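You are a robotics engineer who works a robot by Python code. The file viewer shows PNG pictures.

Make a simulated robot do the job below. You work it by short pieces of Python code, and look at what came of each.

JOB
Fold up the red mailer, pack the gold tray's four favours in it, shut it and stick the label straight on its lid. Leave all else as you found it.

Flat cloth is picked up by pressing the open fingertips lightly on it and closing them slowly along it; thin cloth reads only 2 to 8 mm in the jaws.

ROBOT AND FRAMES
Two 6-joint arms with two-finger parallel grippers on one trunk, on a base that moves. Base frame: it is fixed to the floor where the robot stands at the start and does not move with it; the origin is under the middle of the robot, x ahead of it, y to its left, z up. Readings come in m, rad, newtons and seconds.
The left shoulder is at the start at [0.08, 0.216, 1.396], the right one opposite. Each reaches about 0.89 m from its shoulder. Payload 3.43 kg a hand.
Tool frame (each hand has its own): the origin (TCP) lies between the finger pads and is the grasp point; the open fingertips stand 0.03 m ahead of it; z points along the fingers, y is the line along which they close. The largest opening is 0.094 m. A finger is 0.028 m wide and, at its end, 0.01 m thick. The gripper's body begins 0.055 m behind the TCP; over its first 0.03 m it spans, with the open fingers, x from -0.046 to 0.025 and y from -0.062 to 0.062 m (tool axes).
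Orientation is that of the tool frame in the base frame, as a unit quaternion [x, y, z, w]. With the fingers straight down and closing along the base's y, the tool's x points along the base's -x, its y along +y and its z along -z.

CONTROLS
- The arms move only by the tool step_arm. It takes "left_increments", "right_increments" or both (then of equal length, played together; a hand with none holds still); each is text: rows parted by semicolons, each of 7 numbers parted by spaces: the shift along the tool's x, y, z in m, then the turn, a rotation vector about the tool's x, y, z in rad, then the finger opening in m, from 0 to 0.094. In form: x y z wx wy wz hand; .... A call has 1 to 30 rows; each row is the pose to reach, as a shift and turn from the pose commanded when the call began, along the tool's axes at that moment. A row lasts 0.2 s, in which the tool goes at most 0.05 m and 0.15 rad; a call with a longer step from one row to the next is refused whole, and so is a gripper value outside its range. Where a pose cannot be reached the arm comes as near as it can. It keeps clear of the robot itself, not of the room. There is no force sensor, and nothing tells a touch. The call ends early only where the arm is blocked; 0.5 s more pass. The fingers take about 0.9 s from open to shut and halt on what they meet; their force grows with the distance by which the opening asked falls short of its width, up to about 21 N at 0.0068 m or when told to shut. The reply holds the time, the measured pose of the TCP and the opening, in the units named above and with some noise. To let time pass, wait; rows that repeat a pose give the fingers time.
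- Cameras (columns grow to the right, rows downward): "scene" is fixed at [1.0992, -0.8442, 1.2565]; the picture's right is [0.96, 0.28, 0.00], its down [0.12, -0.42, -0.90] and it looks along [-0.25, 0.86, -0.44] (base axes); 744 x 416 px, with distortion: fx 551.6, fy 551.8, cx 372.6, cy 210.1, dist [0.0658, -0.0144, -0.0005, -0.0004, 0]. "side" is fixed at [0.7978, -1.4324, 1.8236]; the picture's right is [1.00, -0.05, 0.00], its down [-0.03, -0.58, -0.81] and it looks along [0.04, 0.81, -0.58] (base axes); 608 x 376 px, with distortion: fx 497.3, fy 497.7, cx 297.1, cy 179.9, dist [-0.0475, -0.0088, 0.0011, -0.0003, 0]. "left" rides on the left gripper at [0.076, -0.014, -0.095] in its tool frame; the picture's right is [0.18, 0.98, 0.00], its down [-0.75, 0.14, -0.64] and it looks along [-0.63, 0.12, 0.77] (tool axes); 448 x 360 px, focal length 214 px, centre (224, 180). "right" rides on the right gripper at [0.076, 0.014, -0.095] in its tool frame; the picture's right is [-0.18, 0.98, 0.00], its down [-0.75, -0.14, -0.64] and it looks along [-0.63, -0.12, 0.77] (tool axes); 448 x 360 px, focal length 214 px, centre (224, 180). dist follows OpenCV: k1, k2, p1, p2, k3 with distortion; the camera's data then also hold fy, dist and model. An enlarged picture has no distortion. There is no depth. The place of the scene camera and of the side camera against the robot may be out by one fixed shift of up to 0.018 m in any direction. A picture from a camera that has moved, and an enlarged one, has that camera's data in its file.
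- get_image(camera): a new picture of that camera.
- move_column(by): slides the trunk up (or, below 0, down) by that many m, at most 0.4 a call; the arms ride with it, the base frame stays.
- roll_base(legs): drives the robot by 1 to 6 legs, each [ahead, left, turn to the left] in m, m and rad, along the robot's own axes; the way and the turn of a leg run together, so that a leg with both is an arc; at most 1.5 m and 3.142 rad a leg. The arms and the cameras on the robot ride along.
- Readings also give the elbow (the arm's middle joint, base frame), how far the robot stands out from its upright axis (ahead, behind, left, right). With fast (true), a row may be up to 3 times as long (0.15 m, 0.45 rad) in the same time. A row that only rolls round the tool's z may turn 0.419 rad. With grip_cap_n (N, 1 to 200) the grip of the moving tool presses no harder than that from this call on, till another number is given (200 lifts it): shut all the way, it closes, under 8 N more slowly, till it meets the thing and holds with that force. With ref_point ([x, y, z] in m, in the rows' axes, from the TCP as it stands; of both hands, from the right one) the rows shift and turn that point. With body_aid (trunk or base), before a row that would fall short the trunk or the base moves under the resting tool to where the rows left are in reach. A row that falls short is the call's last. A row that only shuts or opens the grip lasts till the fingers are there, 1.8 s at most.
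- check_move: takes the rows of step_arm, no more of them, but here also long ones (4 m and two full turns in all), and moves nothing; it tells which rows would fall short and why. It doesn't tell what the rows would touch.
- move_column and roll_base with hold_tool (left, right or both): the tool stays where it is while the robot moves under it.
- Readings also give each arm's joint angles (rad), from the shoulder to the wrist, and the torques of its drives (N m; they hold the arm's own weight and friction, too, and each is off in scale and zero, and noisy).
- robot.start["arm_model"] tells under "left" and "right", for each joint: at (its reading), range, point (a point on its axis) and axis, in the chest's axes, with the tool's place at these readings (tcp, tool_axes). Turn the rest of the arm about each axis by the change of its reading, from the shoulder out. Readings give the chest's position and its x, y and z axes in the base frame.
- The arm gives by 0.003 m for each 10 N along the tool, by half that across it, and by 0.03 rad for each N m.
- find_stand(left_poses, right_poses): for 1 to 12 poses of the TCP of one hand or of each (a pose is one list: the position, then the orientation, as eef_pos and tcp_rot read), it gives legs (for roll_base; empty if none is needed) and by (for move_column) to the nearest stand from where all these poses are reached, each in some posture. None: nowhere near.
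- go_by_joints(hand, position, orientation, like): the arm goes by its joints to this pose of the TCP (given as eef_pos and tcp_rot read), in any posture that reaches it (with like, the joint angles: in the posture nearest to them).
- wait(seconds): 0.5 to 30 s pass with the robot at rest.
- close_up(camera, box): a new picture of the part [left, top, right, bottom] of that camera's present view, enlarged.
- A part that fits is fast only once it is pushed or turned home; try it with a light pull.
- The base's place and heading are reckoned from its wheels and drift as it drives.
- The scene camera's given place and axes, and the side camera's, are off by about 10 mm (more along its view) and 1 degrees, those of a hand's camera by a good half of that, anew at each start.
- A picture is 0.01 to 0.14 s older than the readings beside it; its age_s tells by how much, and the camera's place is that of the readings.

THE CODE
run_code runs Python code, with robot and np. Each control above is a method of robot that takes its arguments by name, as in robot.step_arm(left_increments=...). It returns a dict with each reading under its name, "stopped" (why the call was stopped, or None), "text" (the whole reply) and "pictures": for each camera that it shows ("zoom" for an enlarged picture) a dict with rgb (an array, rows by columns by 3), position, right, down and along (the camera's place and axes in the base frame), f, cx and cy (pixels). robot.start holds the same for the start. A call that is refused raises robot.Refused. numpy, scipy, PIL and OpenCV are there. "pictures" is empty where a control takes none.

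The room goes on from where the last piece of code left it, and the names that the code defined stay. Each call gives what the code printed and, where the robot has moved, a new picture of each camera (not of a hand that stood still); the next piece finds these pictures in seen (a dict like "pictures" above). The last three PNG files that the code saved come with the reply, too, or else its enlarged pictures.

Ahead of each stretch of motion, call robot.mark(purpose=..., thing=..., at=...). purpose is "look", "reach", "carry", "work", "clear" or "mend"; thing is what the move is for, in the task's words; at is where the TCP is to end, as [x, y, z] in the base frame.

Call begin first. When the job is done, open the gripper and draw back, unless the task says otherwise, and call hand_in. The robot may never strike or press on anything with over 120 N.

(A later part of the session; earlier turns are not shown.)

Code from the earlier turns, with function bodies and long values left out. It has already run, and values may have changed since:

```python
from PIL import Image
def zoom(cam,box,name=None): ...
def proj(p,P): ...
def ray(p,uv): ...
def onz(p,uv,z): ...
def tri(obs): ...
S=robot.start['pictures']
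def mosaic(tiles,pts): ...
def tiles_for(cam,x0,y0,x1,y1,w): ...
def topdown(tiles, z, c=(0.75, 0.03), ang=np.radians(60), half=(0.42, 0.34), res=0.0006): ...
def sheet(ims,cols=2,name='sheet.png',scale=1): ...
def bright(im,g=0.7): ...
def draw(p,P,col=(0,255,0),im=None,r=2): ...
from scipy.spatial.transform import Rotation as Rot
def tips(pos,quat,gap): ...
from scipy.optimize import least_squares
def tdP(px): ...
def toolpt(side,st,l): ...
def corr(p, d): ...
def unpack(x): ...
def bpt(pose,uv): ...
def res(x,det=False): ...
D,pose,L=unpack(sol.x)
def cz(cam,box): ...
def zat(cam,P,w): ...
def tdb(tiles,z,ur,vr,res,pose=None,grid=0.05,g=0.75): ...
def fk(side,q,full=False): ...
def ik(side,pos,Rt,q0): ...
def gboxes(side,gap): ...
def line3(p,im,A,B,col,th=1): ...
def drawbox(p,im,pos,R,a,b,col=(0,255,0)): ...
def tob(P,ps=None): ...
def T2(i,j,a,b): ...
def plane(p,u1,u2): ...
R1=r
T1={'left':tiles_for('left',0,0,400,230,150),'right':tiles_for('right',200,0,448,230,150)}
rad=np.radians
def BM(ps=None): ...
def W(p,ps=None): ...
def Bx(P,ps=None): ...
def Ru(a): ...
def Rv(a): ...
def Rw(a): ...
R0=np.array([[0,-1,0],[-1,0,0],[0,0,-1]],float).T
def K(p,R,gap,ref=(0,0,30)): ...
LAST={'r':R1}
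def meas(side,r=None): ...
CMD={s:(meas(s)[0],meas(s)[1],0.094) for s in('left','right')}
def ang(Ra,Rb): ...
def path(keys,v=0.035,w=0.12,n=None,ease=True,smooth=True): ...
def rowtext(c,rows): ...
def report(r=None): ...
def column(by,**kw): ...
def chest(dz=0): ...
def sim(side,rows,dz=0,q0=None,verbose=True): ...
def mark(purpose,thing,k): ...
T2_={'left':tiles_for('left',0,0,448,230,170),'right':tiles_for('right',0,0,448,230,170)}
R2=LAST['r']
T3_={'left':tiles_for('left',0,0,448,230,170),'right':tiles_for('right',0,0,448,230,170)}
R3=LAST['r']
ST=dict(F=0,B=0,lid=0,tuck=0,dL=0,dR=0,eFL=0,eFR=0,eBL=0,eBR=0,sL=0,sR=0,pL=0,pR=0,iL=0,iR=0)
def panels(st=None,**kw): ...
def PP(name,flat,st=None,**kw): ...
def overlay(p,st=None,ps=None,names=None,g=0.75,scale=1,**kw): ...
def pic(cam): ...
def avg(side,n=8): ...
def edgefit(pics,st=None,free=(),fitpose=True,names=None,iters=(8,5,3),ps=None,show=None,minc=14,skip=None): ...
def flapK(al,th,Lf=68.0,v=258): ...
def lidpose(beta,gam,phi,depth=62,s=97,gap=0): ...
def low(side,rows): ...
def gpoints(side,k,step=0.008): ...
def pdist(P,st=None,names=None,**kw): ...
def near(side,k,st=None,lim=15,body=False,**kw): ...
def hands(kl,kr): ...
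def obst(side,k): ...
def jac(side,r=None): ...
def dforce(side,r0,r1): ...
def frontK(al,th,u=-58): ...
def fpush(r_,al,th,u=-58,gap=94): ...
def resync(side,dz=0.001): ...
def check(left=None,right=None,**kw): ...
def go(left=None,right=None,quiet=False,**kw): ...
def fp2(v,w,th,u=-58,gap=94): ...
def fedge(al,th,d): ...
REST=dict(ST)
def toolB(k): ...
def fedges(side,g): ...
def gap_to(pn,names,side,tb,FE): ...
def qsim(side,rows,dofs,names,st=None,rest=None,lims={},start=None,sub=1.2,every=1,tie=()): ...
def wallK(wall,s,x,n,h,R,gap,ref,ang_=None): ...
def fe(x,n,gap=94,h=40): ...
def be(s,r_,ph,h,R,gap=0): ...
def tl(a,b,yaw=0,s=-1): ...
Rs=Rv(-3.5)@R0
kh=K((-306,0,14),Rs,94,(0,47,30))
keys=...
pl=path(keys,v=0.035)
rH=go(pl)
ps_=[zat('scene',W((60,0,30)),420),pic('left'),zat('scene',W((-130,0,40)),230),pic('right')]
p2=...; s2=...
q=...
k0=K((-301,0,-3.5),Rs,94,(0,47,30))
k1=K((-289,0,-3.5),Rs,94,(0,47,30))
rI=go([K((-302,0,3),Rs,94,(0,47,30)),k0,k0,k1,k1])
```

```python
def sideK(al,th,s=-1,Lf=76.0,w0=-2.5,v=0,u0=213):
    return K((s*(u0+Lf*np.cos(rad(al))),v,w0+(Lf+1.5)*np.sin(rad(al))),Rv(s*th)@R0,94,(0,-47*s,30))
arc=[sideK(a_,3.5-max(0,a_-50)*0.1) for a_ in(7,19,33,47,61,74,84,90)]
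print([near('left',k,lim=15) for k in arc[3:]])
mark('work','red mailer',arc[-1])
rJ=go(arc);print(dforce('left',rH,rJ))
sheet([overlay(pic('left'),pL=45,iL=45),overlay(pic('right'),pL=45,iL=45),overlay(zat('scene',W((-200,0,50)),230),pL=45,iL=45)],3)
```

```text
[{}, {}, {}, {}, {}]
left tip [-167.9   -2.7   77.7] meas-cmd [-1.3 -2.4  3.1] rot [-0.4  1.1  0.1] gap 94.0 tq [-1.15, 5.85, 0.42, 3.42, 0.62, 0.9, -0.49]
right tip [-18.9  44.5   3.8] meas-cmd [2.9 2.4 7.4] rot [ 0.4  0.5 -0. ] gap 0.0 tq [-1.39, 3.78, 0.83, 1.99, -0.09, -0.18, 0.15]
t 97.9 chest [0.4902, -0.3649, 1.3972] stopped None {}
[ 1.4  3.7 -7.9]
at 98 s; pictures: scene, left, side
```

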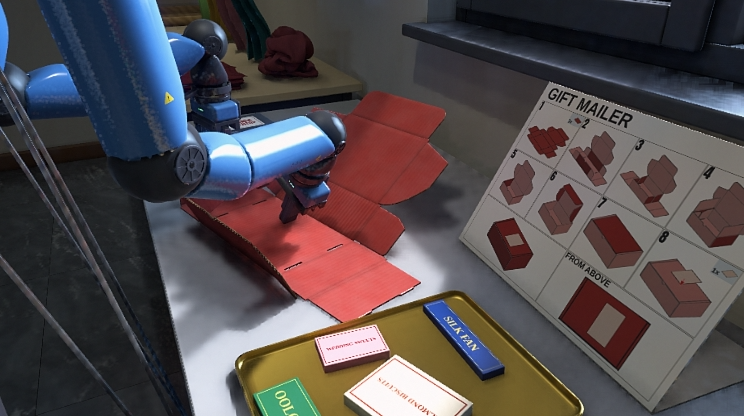

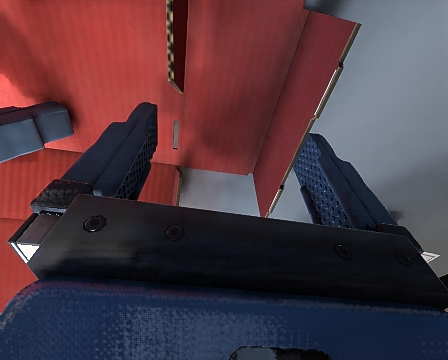

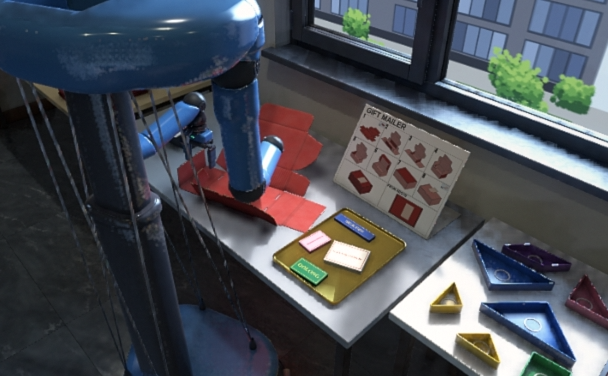

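```python
LH=Rv(-18)@R0
kL=K((-62,12,-6.5),LH,0,(0,10,30))
c=CMD['left']
keys=[c,(c[0]+BM()@[-0.006,0,0.012],c[1],0.094),K((-150,5,118),Rv(-6)@R0,20),K((-85,12,105),Rv(-14)@R0,0),K((-62,12,25),LH,0,(0,10,30)),kL]
pl=path(keys,v=0.03);pl=[(p,R,0.094 if i<1 else 0.0) for i,(p,R,g) in enumerate(pl)]
ST.update(pL=14,iL=14)
print([hands(k,meas('right')) for k in pl],[near('left',k,lim=12) for k in pl],[near('left',(k[0],k[1],0.094),lim=5) for k in pl[:6]])
sim('left',pl)
mark('reach','red mailer',kL)
rK=go(pl)
ps_=[zat('scene',W((60,0,30)),420),zat('scene',W((100,200,100)),330)]
p2,s2=edgefit(ps_,free=('B',),iters=(8,5,3),names=['B','lid','dR','tuck','eBR','sR','pR','iR','base'])
```

```text
[97, 131, 134, 125, 95, 63, 48, 41, 26, 17, 18] [{}, {}, {}, {}, {}, {}, {}, {}, {}, {'base': 11}, {'base': 0, 'eBL': 11}] [{}, {}, {}, {}, {}, {}]
left 11 rows maxerr 0.0000 minmargin 0.08 maxdq 0.10 lowest elbow [-200. -314.  271.] q end [-0.29 -0.03  0.    1.55  0.31 -1.46  0.2 ]
left tip [-53.8  10.7   1.7] meas-cmd [-1.1 -1.2  5.2] rot [-0.2  0.3 -0.1] gap 0.0 tq [-0.34, 3.63, 0.18, 1.5, -0.45, 0.18, -0.24]
right tip [-19.   44.6   3.9] meas-cmd [2.7 2.5 7.5] rot [ 0.5  0.4 -0.1] gap 0.0 tq [-1.51, 3.34, 0.94, 1.98, 0.19, -0.46, 0.13]
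t 100.6 chest [0.4897, -0.3653, 1.3975] stopped None {}
n [251, 234] med 0.48 shift [1.3 1.  0. ] yaw 0.16 {'B': np.float64(35.1)}
at 101 s; pictures: scene, left, side, 391_zoom.png, 392_zoom.png
```

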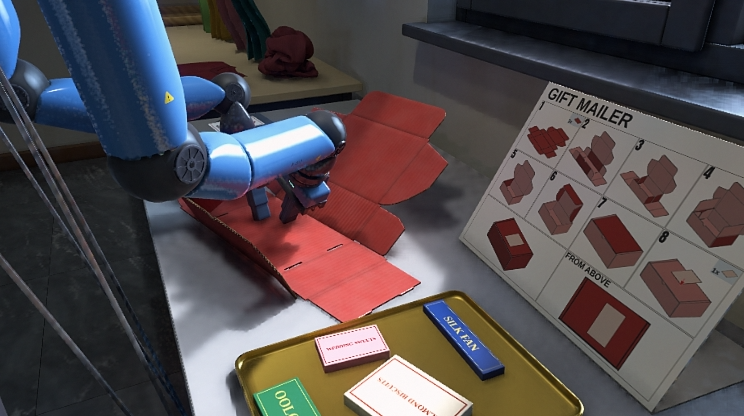

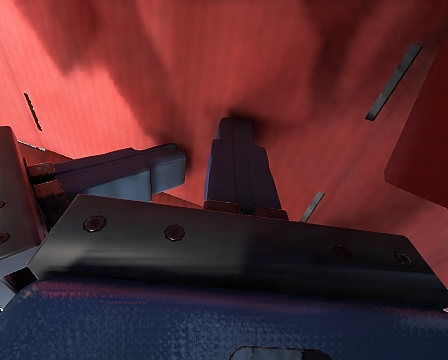

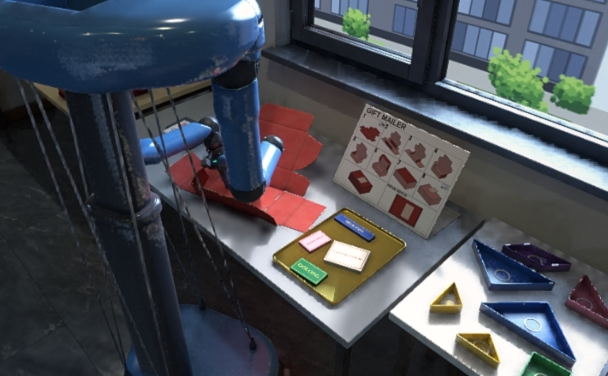

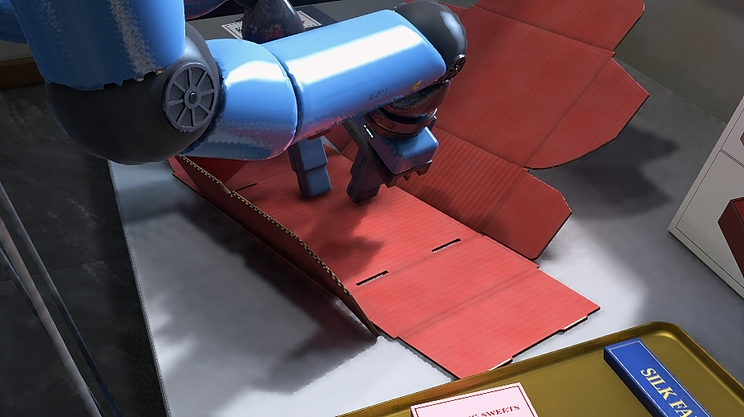

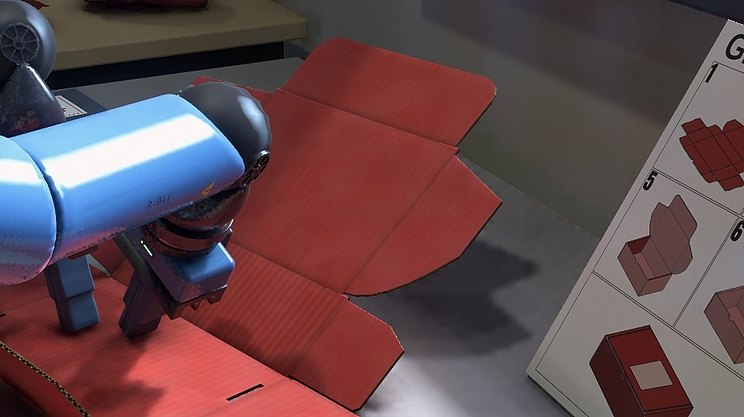

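```python
pose=p2.copy();ST['B']=35;REST['B']=50
def tr(a,b,yaw=0): return tl(a,b,yaw,1)
c=CMD['right']
earBR=[(c[0]+BM()@[0.012,0,0.025],c[1],0.0),K((120,40,45),tr(28,4),0),K((215,85,48),tr(27,5),0),K((224,128,24),tr(28,6),0),K((214,146,15),tr(28,6),0),K((196,147,14),tr(29,6),0),be(1,65,-13,54,tr(30,6)),be(1,62,3,50,tr(32,7)),be(1,60,30,45,tr(32,10)),be(1,60,60,42,tr(29,15)),be(1,60,90,42,tr(24,21)),be(1,60,120,42,tr(18,26)),be(1,58,148,42,tr(14,29)),be(1,57,171,42,tr(12,30))]
s_,r_=qsim('right',earBR[3:],['B','eBR'],['B','eBR','dR','lid'],start=earBR[2],sub=2,lims={'B':(0,140)});print(r_['eBR'])
prB=path([CMD['right']]+earBR,v=0.027)
sim('right',prB);print([hands(meas('left'),k) for k in earBR],[float(low('right',[k])) for k in earBR],[obst('right',k)[1] for k in earBR]);print([near('right',k,lim=12) for k in earBR],check(right=prB))
```

```text
['B', 'eBR'] [[34, -1, np.float64(11.5)], [34, -1, np.float64(6.6)], [38, 7, np.float64(1.0)], [42, 19, np.float64(1.0)], [43, 28, np.float64(1.0)], [42, 47, np.float64(1.0)], [40, 72, np.float64(1.0)], [36, 101, np.float64(1.0)], [30, 126, np.float64(1.0)], [27, 149, np.float64(1.0)], [25, 168, np.float64(1.0)]]
90.66672823412009
right 25 rows maxerr 0.0000 minmargin 0.35 maxdq 0.15 lowest elbow [ 227. -295.  271.] q end [-0.29 -0.12  0.    1.67  0.03 -1.    0.29]
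[29, 152, 246, 260, 255, 240, 231, 230, 214, 187, 154, 112, 82, 70] [16.0, 39.3, 42.3, 17.9, 8.9, 7.7, 11.1, 22.9, 41.2, 56.8, 62.9, 56.2, 38.9, 21.1] [233, 193, 131, 82, 66, 69, 82, 98, 129, 159, 183, 199, 202, 197]
[{}, {}, {}, {}, {'eBR': 8}, {'eBR': 0}, {'eBR': 0}, {'eBR': 0}, {}, {}, {}, {}, {}, {'B': 4}] True
at 101 s; pictures: scene, side
```

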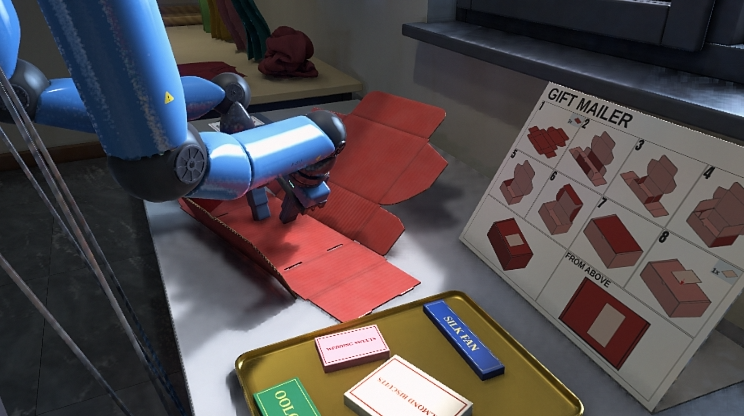

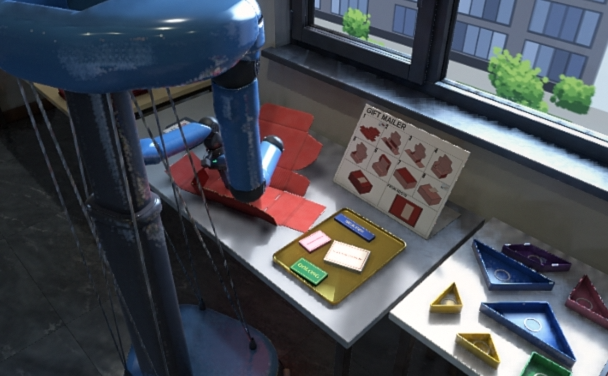

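```python
mark('work','red mailer',prB[-1])
go(right=prB)
Image.fromarray(overlay(pic('right'),eBR=165,B=27,scale=1.5)).save('a.png')
ST['eBR']=83;REST['eBR']=83
RFr=Rw(90)@R0
def fr(x,n,gap=94,h=42,th=10,a=None): return wallK('F',1,x,n,h,Ru(th)@RFr,gap,(0,-gap/2,30),a)
relR=[be(1,60,142,42,tr(14,26)),be(1,66,120,42,tr(14,20)),be(1,92,108,42,tr(11,15,15)),K((150,-30,125),tr(5,10,55),60)]
earFR=[fr(48,-26,h=112),fr(52,-33,h=80),fr(52,-32,h=52),fr(51,-8),fr(44,26),fr(30,45),fr(10,54),fr(-15,55,a=68),fr(-38,48,a=73,th=9),fr(-52,36,80,a=80,th=8)]
sq=[fr(-55,28,60,a=84,th=7),fr(-56,20,40,a=86,th=6),fr(-56,13,21,a=87,th=5),fr(-56,13,21,a=87,th=5)]
s_,r_=qsim('right',earFR[1:]+sq[:3],['F','eFR'],['F','eFR'],start=earFR[0],sub=2);print(r_['eFR'])
prF=path([CMD['right']]+relR+earFR,v=0.028,w=0.125)+sq
sim('right',prF);print(min(hands(meas('left'),k) for k in prF),[near('right',k,lim=8) for k in prF[:22]],check(right=prF))
```

```text
left tip [-57.    9.8   1.8] meas-cmd [-3.3 -1.1  5.2] rot [-0.4 -0.1 -0.2] gap 0.0 tq [-1.35, 5.29, 0.18, 1.47, -0.28, 1.01, -0.24]
right tip [ 70.1 110.3  31.2] meas-cmd [ 0.7 -1.2  1.3] rot [ 0.1 -0.1 -0. ] gap 0.0 tq [-0.01, 8.29, 0.82, 6.34, 0.2, 0.74, 0.05]
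t 105.9 chest [0.4896, -0.3627, 1.3968] stopped None {}
['F', 'eFR'] [[64, -4, np.float64(17.2)], [64, -4, np.float64(5.0)], [73, 10, np.float64(1.0)], [84, 40, np.float64(1.0)], [81, 72, np.float64(1.0)], [75, 98, np.float64(1.0)], [67, 120, np.float64(1.0)], [62, 135, np.float64(1.0)], [60, 143, np.float64(1.0)], [63, 149, np.float64(1.7)], [65, 131, np.float64(-1.5)], [57, 109, np.float64(3.5)]]
79.8040752799383
right 32 rows maxerr 0.0000 minmargin 0.16 maxdq 0.17 lowest elbow [ 228. -299.  270.] q end [-0.62 -0.3   0.    1.98 -0.05 -1.61 -0.89]
80 [{}, {}, {}, {}, {}, {}, {}, {}, {}, {}, {}, {}, {}, {}, {}, {}, {}, {}, {}, {'eFR': 6}, {'eFR': 0}, {}] True
at 106 s; pictures: scene, right, side, a.png
```

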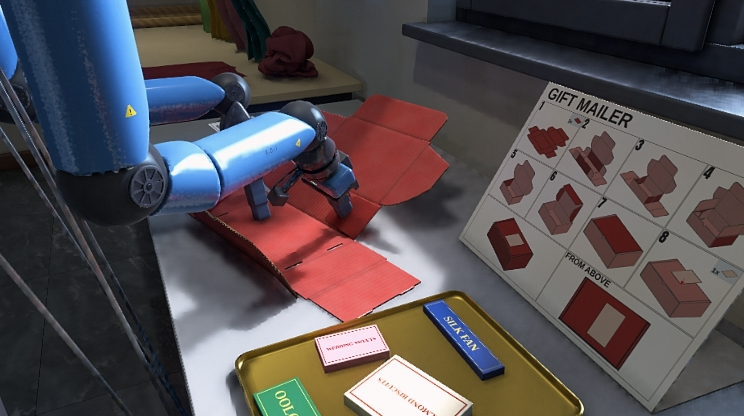

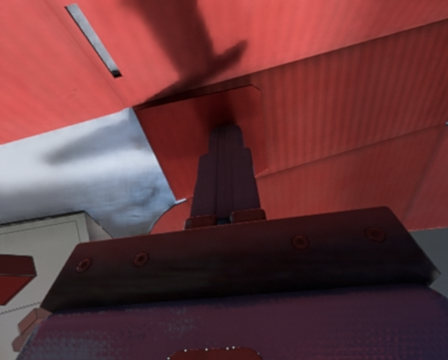

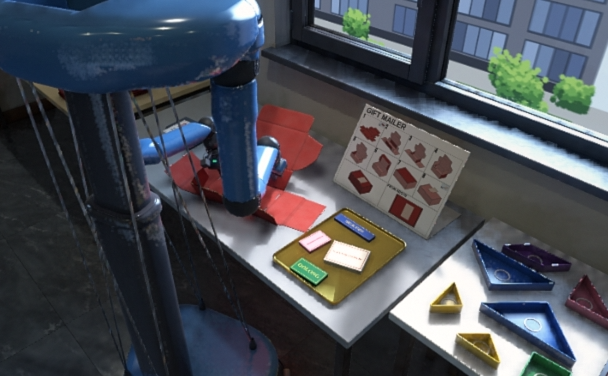

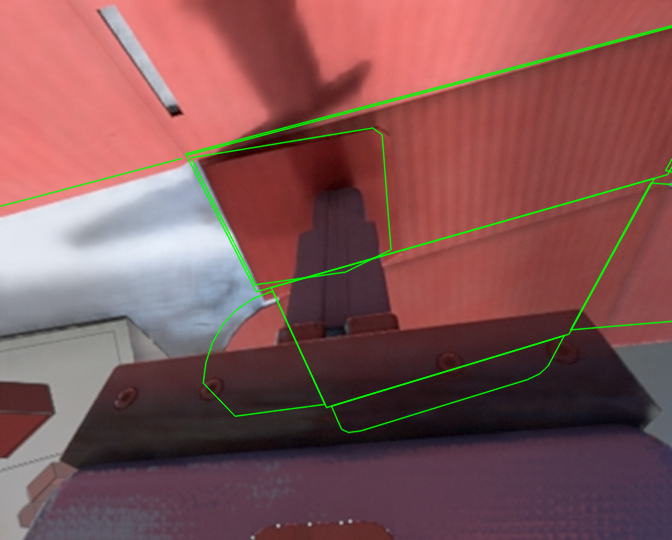

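```python
earFR=earFR[:7]+[fr(-15,55),fr(-38,48,a=66,th=12),fr(-52,36,80,a=68,th=14)]
sq=[fr(-55,28,60,a=70,th=14),fr(-56,20,42,a=74,th=13),fr(-56,15,26,a=79,th=11),fr(-56,13,22,a=85,th=7),fr(-56,13,22,a=87,th=5)]
prF=path([CMD['right']]+relR+earFR,v=0.028,w=0.125)+sq
mark('work','red mailer',prF[-1])
go(right=prF)
ps_=[zat('scene',W((60,40,30)),420),pic('right'),pic('left')]
sheet([overlay(p,eFR=165,F=86) for p in ps_],2)
```

```text
left tip [-56.9  10.5   1.9] meas-cmd [-3.2 -0.4  5.3] rot [-0.3  0.  -0.1] gap 0.0 tq [-1.43, 4.3, 0.03, 1.35, -0.31, 0.55, -0.3]
right tip [ 69.6 -84.8  41.6] meas-cmd [-0.1 -2.4  1.5] rot [-0.1 -0.   0.1] gap 22.2 tq [-0.42, 3.25, 0.92, 5.77, -0.2, 0.01, 0.14]
t 113.5 chest [0.4897, -0.3626, 1.3967] stopped None {}
at 113 s; pictures: scene, right, side, sheet.png
```

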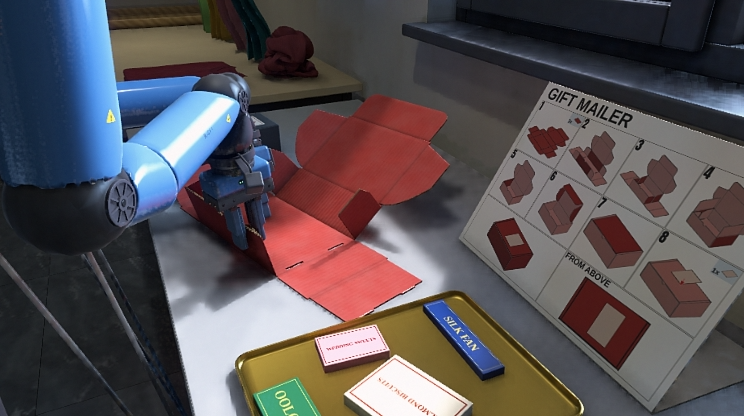

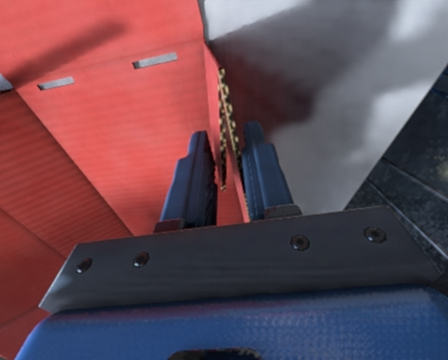

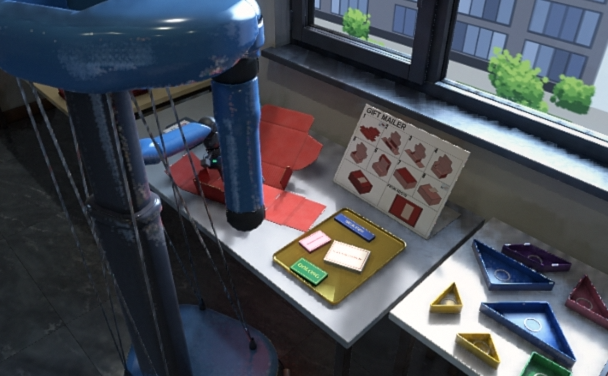

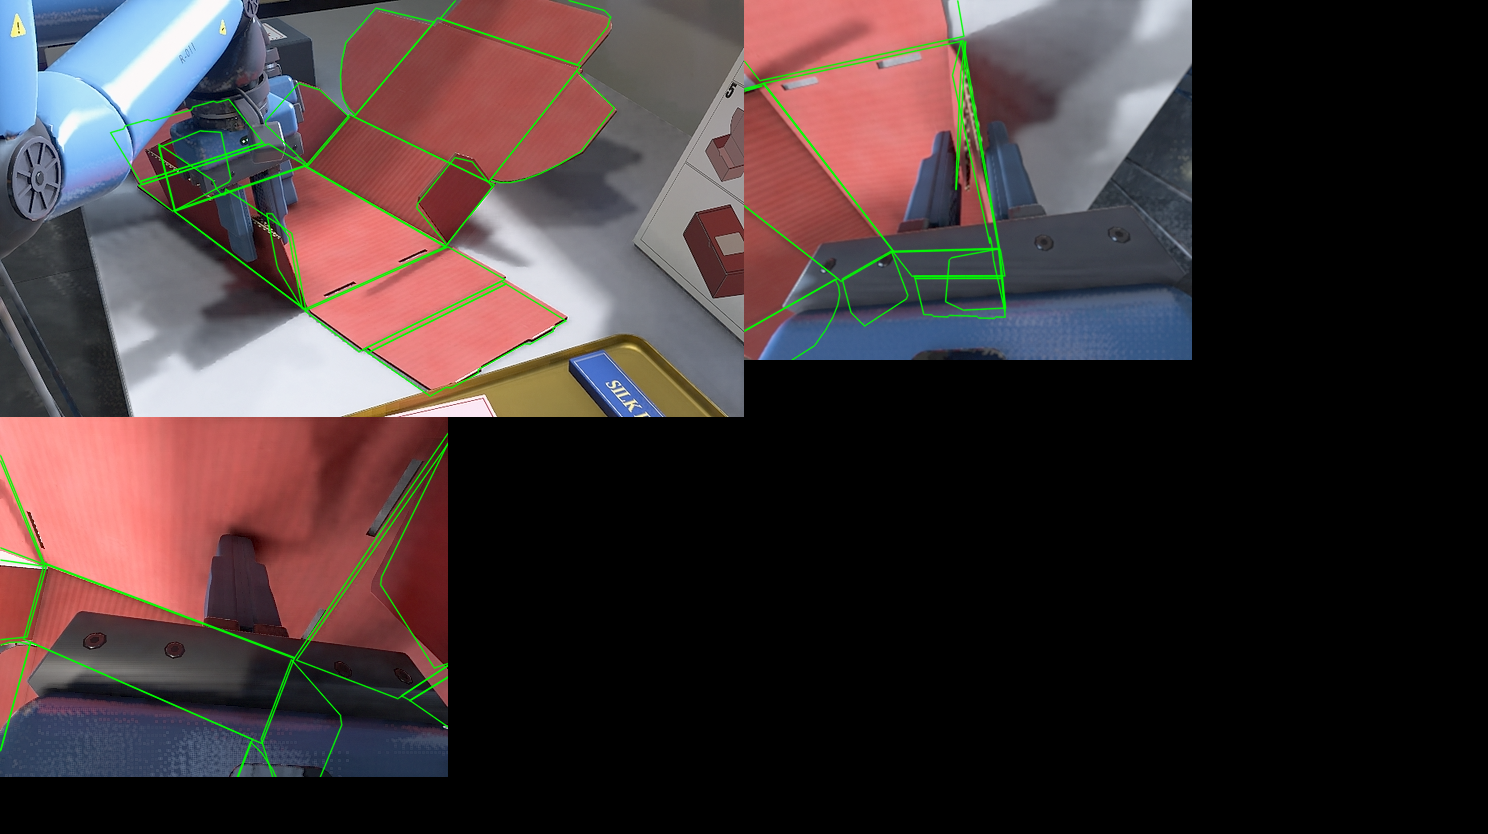

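```python
def rb(u,v,w,th=0,gap=94): return K((u,v,w),Ru(th)@RFr,gap,(0,-gap/2,30))   # back finger's pad corner
rel=[fr(-54,24,50,h=44,a=83,th=7),fr(-46,42,80,h=58,a=78,th=8),fr(-36,50,90,h=86,a=75,th=6),fr(-28,55,94,h=112,a=75,th=4)]
pr=path([CMD['right']]+rel+[rb(125,60,125),rb(131,122,112)],v=0.032)
sim('right',pr);ST.update(eFR=83,F=70);print([near('right',k,lim=8) for k in pr])
mark('reach','red mailer',pr[-1])
rM=go(right=pr)
ps_=[zat('scene',W((60,40,30)),420),zat('scene',W((100,200,100)),330),pic('right')]
p2,s2=edgefit(ps_,free=('B',),iters=(8,5,3),names=['B','lid','dR','tuck','sR','pR','iR','base'])
ps_=[zat('scene',W((130,-60,50)),150),zat('scene',W((130,90,50)),150),pic('right'),zat('scene',W((-130,0,50)),230)]
sheet([overlay(p,s2,p2,g=0.6) for p in ps_],2)
```

```text
right 12 rows maxerr 0.0000 minmargin 0.04 maxdq 0.12 lowest elbow [ 222. -281.  270.] q end [-0.19  0.09  0.    1.82  0.   -1.91 -1.32]
[{'F': 0}, {}, {}, {}, {}, {}, {}, {}, {}, {}, {}, {}]
left tip [-56.9  10.5   1.9] meas-cmd [-3.2 -0.4  5.3] rot [-0.4 -0.1 -0.2] gap 0.0 tq [-1.4, 4.02, 0.26, 1.46, -0.33, 0.49, -0.25]
right tip [131.9  73.1 112.9] meas-cmd [ 1.1 -2.   0.9] rot [ 0.3  0.3 -0.2] gap 93.7 tq [0.33, 12.66, 1.01, 5.76, -0.03, -0.03, 0.06]
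t 117.0 chest [0.4897, -0.3627, 1.3968] stopped None {}
n [242, 195, 44] med 0.5 shift [-0.9  1.8  0. ] yaw 0.51 {'B': np.float64(32.9)}
at 117 s; pictures: scene, right, side, sheet.png
```

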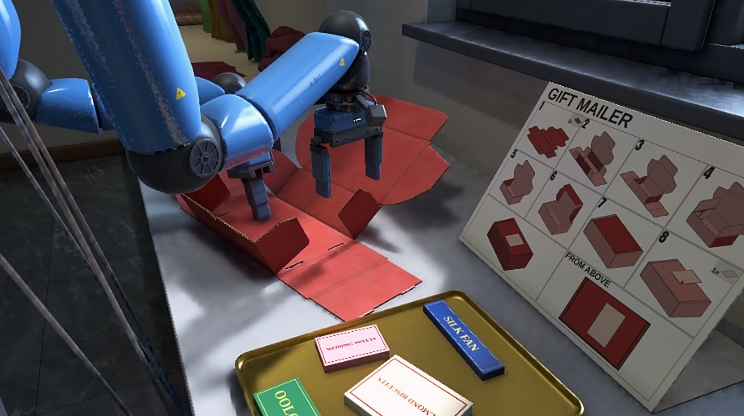

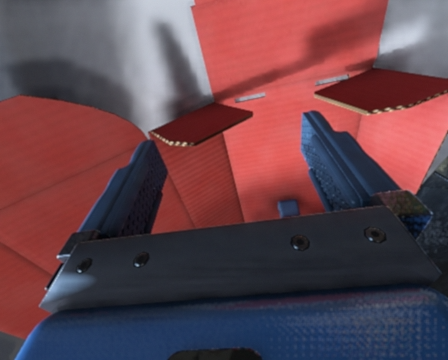

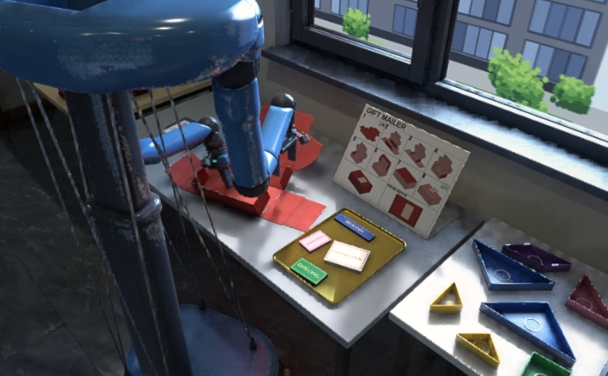

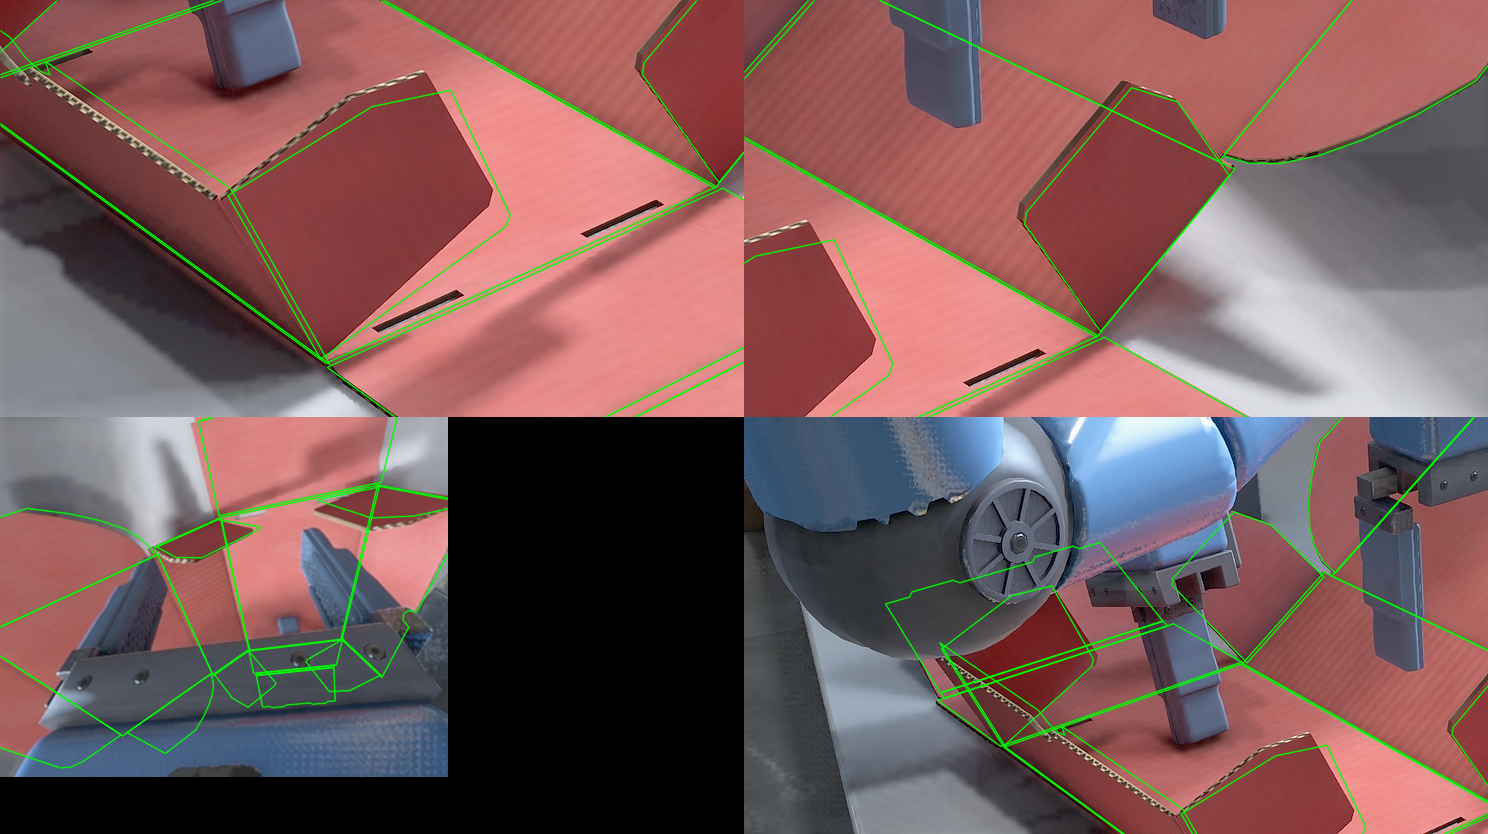

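```python
def ptfit(obs,free,st=None,ps=None):
    "obs: (pic, panel, flat point, pixel)"
    st=dict(ST if st is None else st)
    def f(x):
        s=dict(st);s.update(zip(free,x));pn=panels(s)
        return np.concatenate([(proj(p,W(pn[n][0]@np.array(fl,float)+pn[n][1],ps))[0]-uv)*((W(pn[n][1]+pn[n][0]@np.array(fl,float),ps)-p['position'])@p['along'])/p['f']*1000 for p,n,fl,uv in obs])
    s=least_squares(f,[st[k] for k in free]);print(dict(zip(free,s.x.round(1))),'res mm',s.fun.round(1));return dict(zip(free,s.x))
o=ptfit([(ps_[0],'eFR',(202.2,-144.8,-3),(426,73)),(ps_[0],'eFR',(177.4,-157,-3),(350,98)),(ps_[0],'eFR',(202.2,-88,-3),(493,191)),(ps_[0],'F',(125.7,-162.8,-3),(217,200))],['F','eFR'],s2,p2)
o2=ptfit([(ps_[1],'eBR',(202.2,144.8,-3),(1131-744,84)),(ps_[1],'eBR',(177.4,157,-3),(1175-744,98)),(ps_[1],'eBR',(202.2,88,-3),(1024-744,207))],['B','eBR'],s2,p2)
r_=LAST['r'];ims=[]
for s in('right','left'):
    p=zat('scene',meas(s)[0]+meas(s)[1]@[0,0,0.02],110);ims.append(draw(p,tips(r_[s+'_eef_pos'],r_[s+'_tcp_rot'],r_[s+'_finger_gap']),im=np.ascontiguousarray(bright(p['rgb']))))
p=pic('right');ims.append(draw(p,tips(r_['right_eef_pos'],r_['right_tcp_rot'],0.094),im=np.ascontiguousarray(bright(p['rgb'])),r=1))
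p=zat('side',meas('right')[0],80);ims.append(draw(p,tips(r_['right_eef_pos'],r_['right_tcp_rot'],0.094),im=np.ascontiguousarray(bright(p['rgb']))))
sheet(ims)
```

```text
{'F': np.float64(67.9), 'eFR': np.float64(93.0)} res mm [-0.8  1.   0.7  0.7 -1.5  2.  -0.7  0.1]
{'B': np.float64(32.2), 'eBR': np.float64(87.1)} res mm [-0.7 -0.   1.   1.  -0.3 -0. ]
at 117 s; pictures: sheet.png
```

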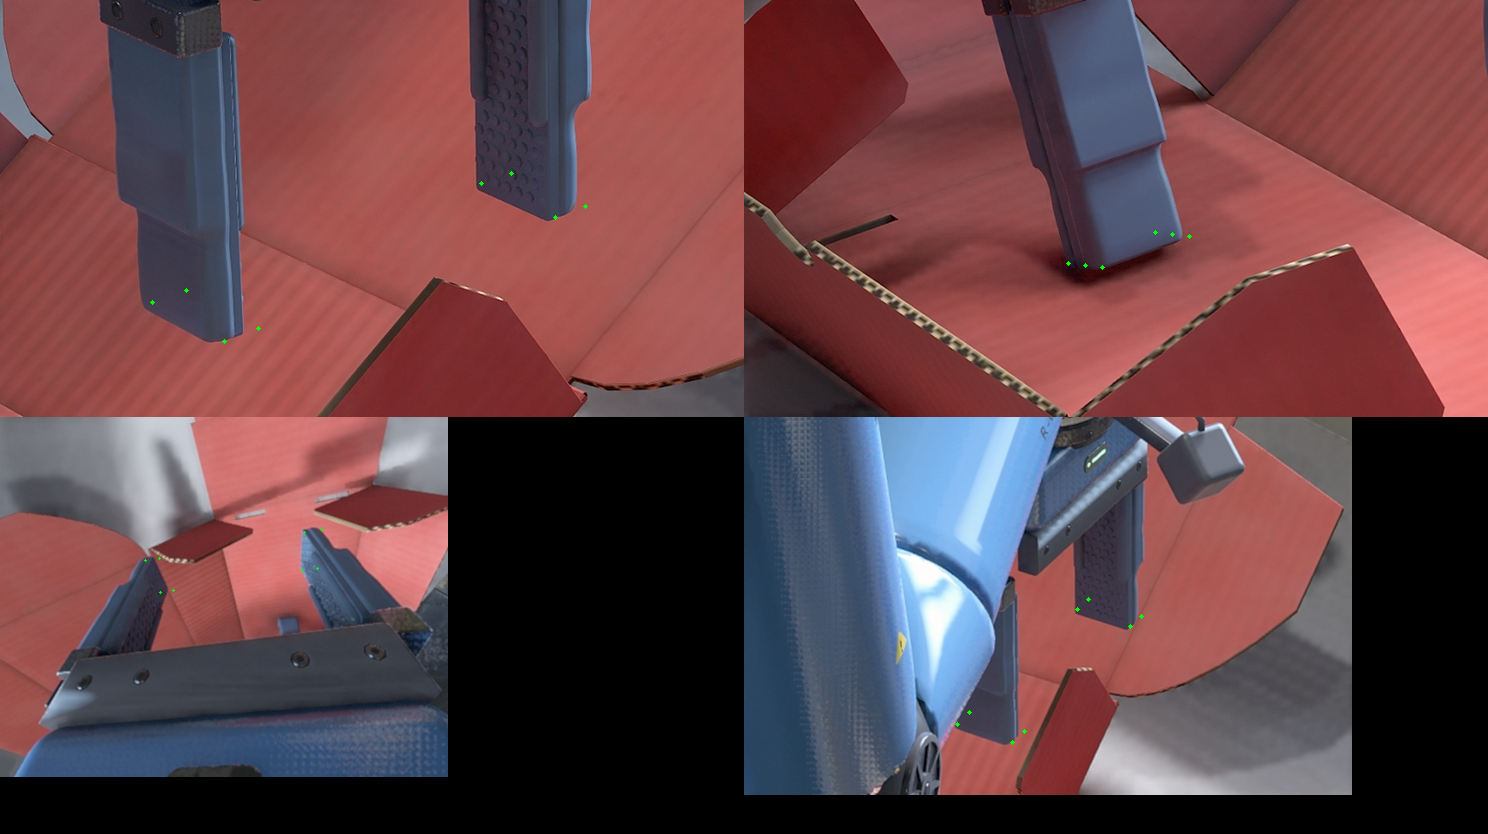

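```python
def mount(p,m):
    M=np.stack([p['right'],p['down'],p['along']],1);return m[1].T@(p['position']-m[0]),m[1].T@M
MNT={s:mount(corr(S[s],D[s]),meas(s,robot.start)) for s in('left','right')}
for s in('left','right'):
    for nm,p,r_ in(('start',S[s],robot.start),('R1',T1[s][0],R1),('R2',T2_[s][0],R2),('R3',T3_[s][0],R3),('now',robot.get_image(camera=s)['pictures'][s],LAST['r'])):
        t,M=mount(corr(p,D[s]),meas(s,r_));print(s,nm,(t*1000).round(1),np.degrees(Rot.from_matrix(MNT[s][1].T@M).as_rotvec()).round(2))
def anch(p,s):
    m=meas(s);q=dict(p);q['position']=m[0]+m[1]@MNT[s][0];q['right'],q['down'],q['along']=(m[1]@MNT[s][1]).T;return q
def pic(cam):
    p=robot.get_image(camera=cam)['pictures'][cam]
    return anch(p,cam) if cam in MNT else corr(p,D[cam])
def cz(cam,box):
    p=zoom(cam,box);return anch(p,cam) if cam in MNT else corr(p,D[cam])
s2.update(o);s2.update(o2)
sheet([overlay(pic('right'),s2,p2,scale=1.6),overlay(pic('left'),s2,p2,scale=1.6)])
```

```text
left start [ 67.5 -18.  -93.5] [-0. -0. -0.]
left R1 [ 72.4 -17.  -94. ] [-0.09  0.24  0.04]
left R2 [ 71.2 -19.3 -92.2] [-0.22  0.09 -0.06]
left R3 [ 69.7 -18.4 -93.4] [-0.03  0.13 -0.13]
left now [ 69.7 -20.2 -93.2] [-0.12  0.05 -0.  ]
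right start [ 74.3  10.6 -93.9] [-0. -0. -0.]
right R1 [ 74.6   7.8 -96. ] [ 0.2  -0.07  0.11]
right R2 [ 75.4   9.3 -94.9] [ 0.24 -0.11  0.02]
right R3 [ 74.9   8.8 -93.8] [0.25 0.01 0.01]
right now [ 76.5   8.6 -95. ] [0.16 0.05 0.07]
at 117 s; pictures: sheet.png
```

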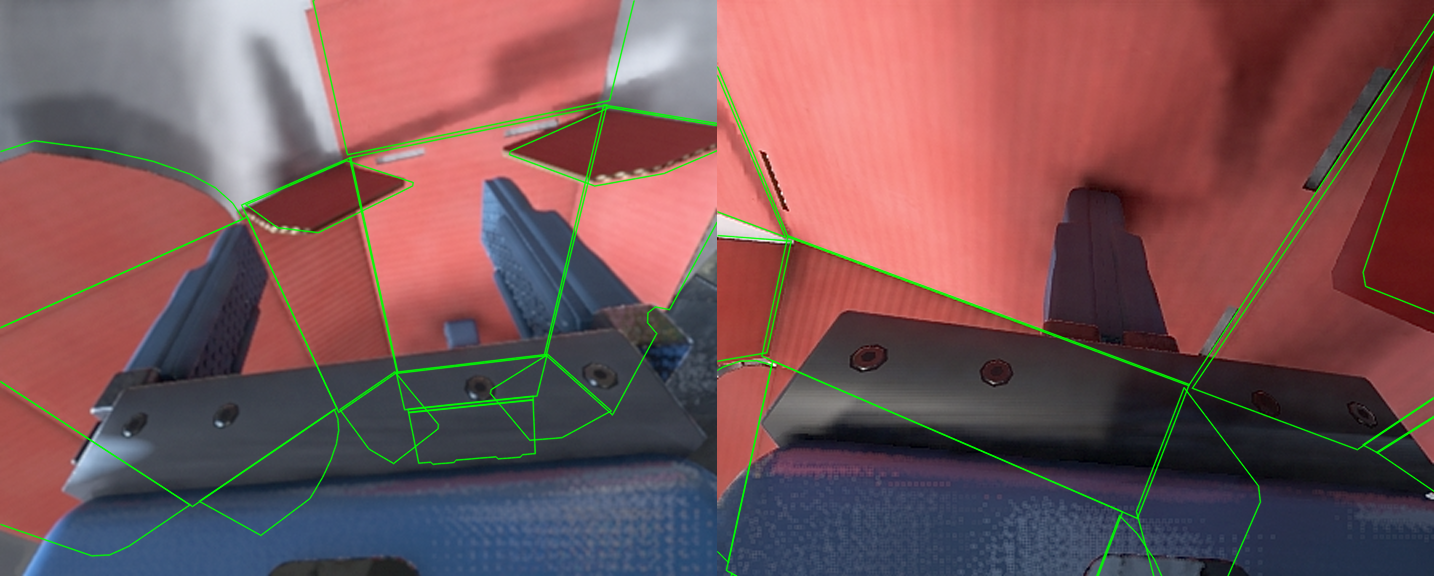

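```python
OFF=BM()@np.array([0,0.0025,0])
for c_ in('scene','side'):
    M=np.stack([S[c_]['right'],S[c_]['down'],S[c_]['along']],1);D[c_]=D[c_].copy();D[c_][:3]+=M.T@OFF
pose=p2.copy();pose[:3]+=OFF;ST.update(B=32.5,eBR=87,F=68,eFR=93,eBL=86,eFL=82)
mark('reach','red mailer',rb(129,121,79))
rN=column(0.10,hold_tool='both');report()
def off(side): m=meas(side);return m[0]-CMD[side][0]
print(BM().T@off('right')*1000)
def cB(Bd,x=46,pre=0):
    h=78-x*0.058;n=x+1.5;a=rad(Bd);p=np.array([h*np.cos(a)-n*np.sin(a),h*np.sin(a)+n*np.cos(a)]);p*=1-pre/np.linalg.norm(p)
    return p+[82.1,-1.5]
for b in(32.5,45,60,70,78,90): print(b,cB(b).round(1))
for f in(68,78,90): print(f,[PP('eFR',q,F=f).round(1) for q in((177.4,-157,-1.5),(202.2,-144.8,-1.5))])
```

```text
left tip [-54.4   7.3   0.8] meas-cmd [-1.7  0.1  4.2] rot [-0.3 -0.2 -0.2] gap 0.0 tq [-0.78, 4.87, 0.56, 0.5, -0.63, 0.54, -0.24]
right tip [133.4  67.5 112.6] meas-cmd [ 1.  -2.2  0.6] rot [ 0.3  0.3 -0.2] gap 93.7 tq [-0.41, 11.25, 0.93, 5.94, -0.05, -0.04, 0.14]
t 119.2 chest [0.4886, -0.3623, 1.4942] stopped None {}
[ 1.0427 -2.1753  0.6   ]
32.5 [120.1  79. ]
45 [101.8  85.4]
60 [78.6 87.5]
70 [63.2 85.5]
78 [51.3 82.1]
90 [34.6 73.8]
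68 [array([123. , -62.3,  87.3]), array([121.7, -34.8,  85.3])]
78 [array([123. , -47.2,  82.5]), array([121.7, -20.4,  75.7])]
90 [array([123. , -30.5,  73.4]), array([121.7,  -5.7,  61.2])]
at 119 s; pictures: scene, side
```

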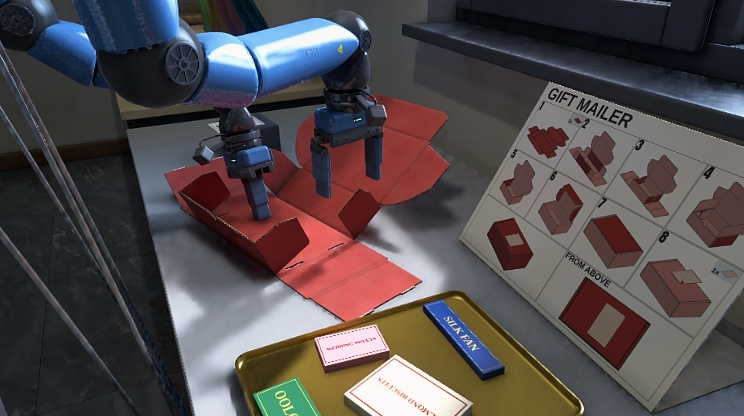

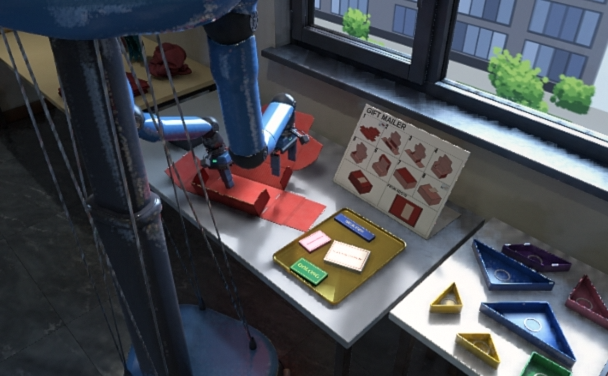

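```python
oR=np.array([1,-2,0.6])
def rb2(c,th,gap=94,u=127): return rb(u-oR[0],c[0]-oR[1],c[1]-oR[2],th,gap)
c=CMD['left'];piv=c[0]+c[1]@[0,0.01,0.03];Rn=BM()@Rv(0)@R0
kL=(piv-Rn@[0,0.01,0.03]+[0,0,0.001],Rn,0.0)
pl=path([c,kL],n=5)
pr=[rb2((130,102),-2),rb2((129,90),-4),rb2((125,83),-5),rb2(cB(33),-5),rb2(cB(36,pre=2),-5)]+[rb2(cB(b,pre=3),t) for b,t in((43,-6),(52,-7),(61,-8),(69,-8),(75,-8),(78,-8))]
print(near('left',kL,B=90,F=90,lim=30),[hands(kL,k) for k in pr[-3:]],[near('right',k,body=True,lim=30,B=b) for k,b in((pr[-3],69),(pr[-1],78))]);sim('right',pr)
mark('work','red mailer',pr[-1])
rO=go(pl,pr);print(dforce('right',rN,rO))
ST['B']=78
ps_=[zat('scene',W((40,40,100)),480),zat('scene',W((130,0,60)),190),pic('right'),pic('left')]
sheet([overlay(p,g=0.6) for p in ps_],2)
```

```text
{'base': 1, 'lid': 27, 'eBL': 25} [91, 89, 88] [{}, {}]
right 11 rows maxerr 0.0000 minmargin 0.34 maxdq 0.13 lowest elbow [ 213. -263.  370.] q end [-0.22  0.    0.    1.52  0.04 -1.66 -1.29]
left tip [-54.6   6.9   0.3] meas-cmd [-2.1 -0.5  5.8] rot [-0.1  0.5 -0. ] gap 0.0 tq [-2.12, 6.09, 0.23, 1.05, 0.42, 1.05, -0.27]
right tip [126.9   6.1  88.1] meas-cmd [ 0.8 -1.8  2.9] rot [ 0.3 -0.1 -0.1] gap 93.7 tq [-0.31, 7.99, 0.78, 4.93, 0.19, -0.17, 0.12]
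t 121.7 chest [0.4888, -0.364, 1.4959] stopped None {}
[-0.2 -1.6 -3.5]
at 122 s; pictures: scene, right, left, side, sheet.png
```

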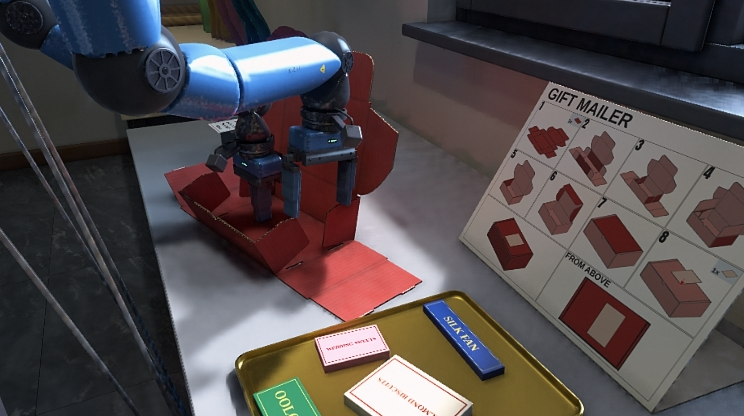

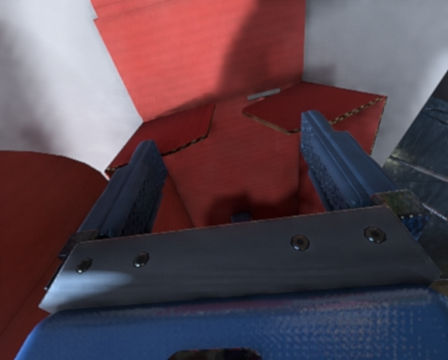

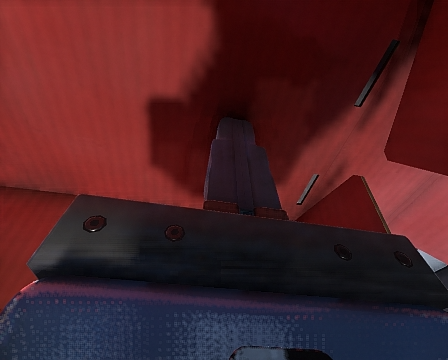

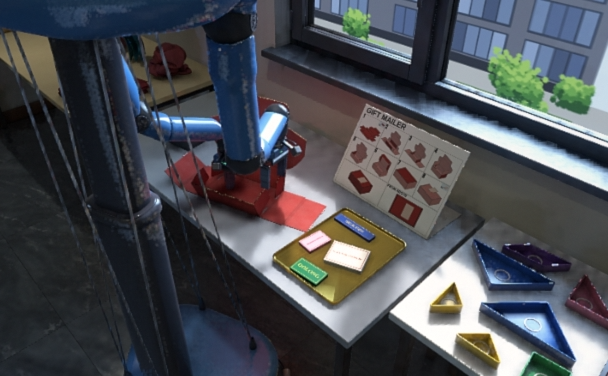

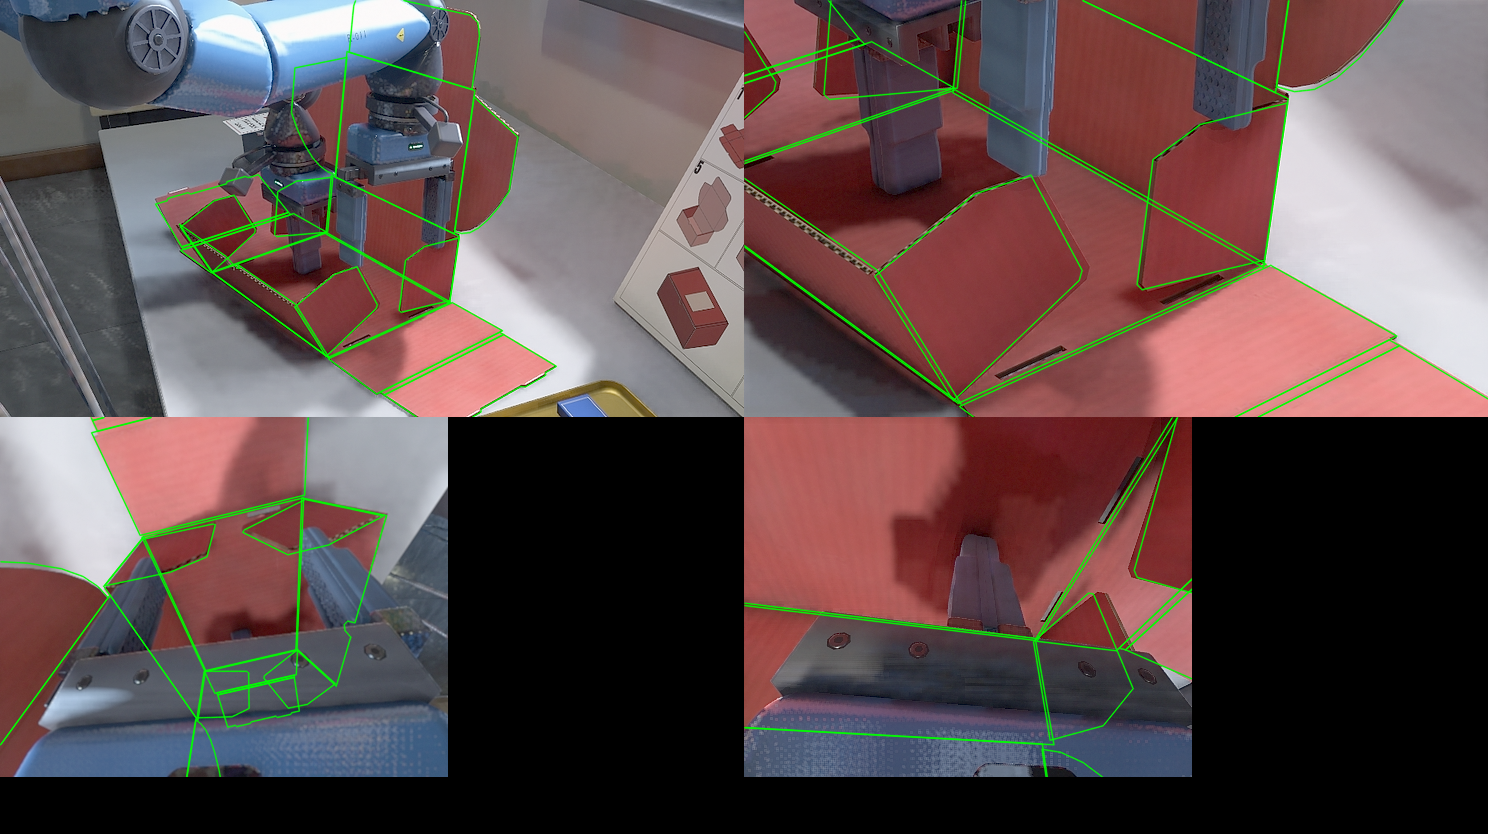

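```python
pr=[rb2(cB(78,pre=3),t) for t in(-6,-4,-2.3)]
def li(u,w,tau,gap=0,v=0): return K((u,v,w),Rv(-tau)@R0,gap,(0,-gap/2,30))   # left hand: inner finger's pad corner
c=CMD['left']
keys=[c,(c[0]+[0,0,0.035],c[1],0.0),li(-80,100,3),li(-170,112,12),li(-270,85,24),li(-312,45,30)]
pl=path(keys,v=0.035)
print([near('left',k,lim=12,pL=17,iL=17) for k in pl],[obst('left',k)[0] for k in pl[-3:]]);sim('left',pl)
mark('reach','red mailer',pl[-1])
rP=go([CMD['left']]*2+pl,pr);print(dforce('right',rN,rP))
ps_=[zat('scene',W((-200,0,40)),200),zat('scene',W((130,0,60)),190),pic('right'),pic('left')]
p2,s2=edgefit([ps_[3],zat('scene',W((40,40,100)),480)],dict(ST,pL=16,iL=16),free=('iL','B'),iters=(8,5,3),names=['B','lid','dR','tuck','sR','pR','iR','base','sL','iL'])
sheet([overlay(p,s2,p2,g=0.6) for p in ps_],2)
```

```text
[{}, {}, {}, {}, {}, {}, {}, {}, {}, {}, {}, {}, {}] [89, 80, 70]
left 13 rows maxerr 0.0000 minmargin 0.36 maxdq 0.16 lowest elbow [-207. -318.  369.] q end [ 0.55  0.19  0.    1.06  0.42 -1.56 -0.67]
left tip [-312.2   -0.4   47.1] meas-cmd [-0.2 -0.2  2.1] rot [-0.4  0.2  0. ] gap 0.0 tq [-1.82, 9.99, 0.3, 4.27, 0.42, -0.36, -0.2]
right tip [125.9   7.2  85. ] meas-cmd [ 0.1 -0.1  4.5] rot [-0.3  0.2 -0.3] gap 93.6 tq [-0.3, 4.98, 1.11, 3.74, 0.11, -0.22, 0.12]
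t 125.1 chest [0.4893, -0.3599, 1.4959] stopped None {}
[ 0.2 -2.3 -7.6]
n [75, 278] med 0.57 shift [-1.  -1.2  0. ] yaw 0.31 {'iL': np.float64(21.1), 'B': np.float64(76.8)}
at 125 s; pictures: scene, right, left, side, sheet.png
```

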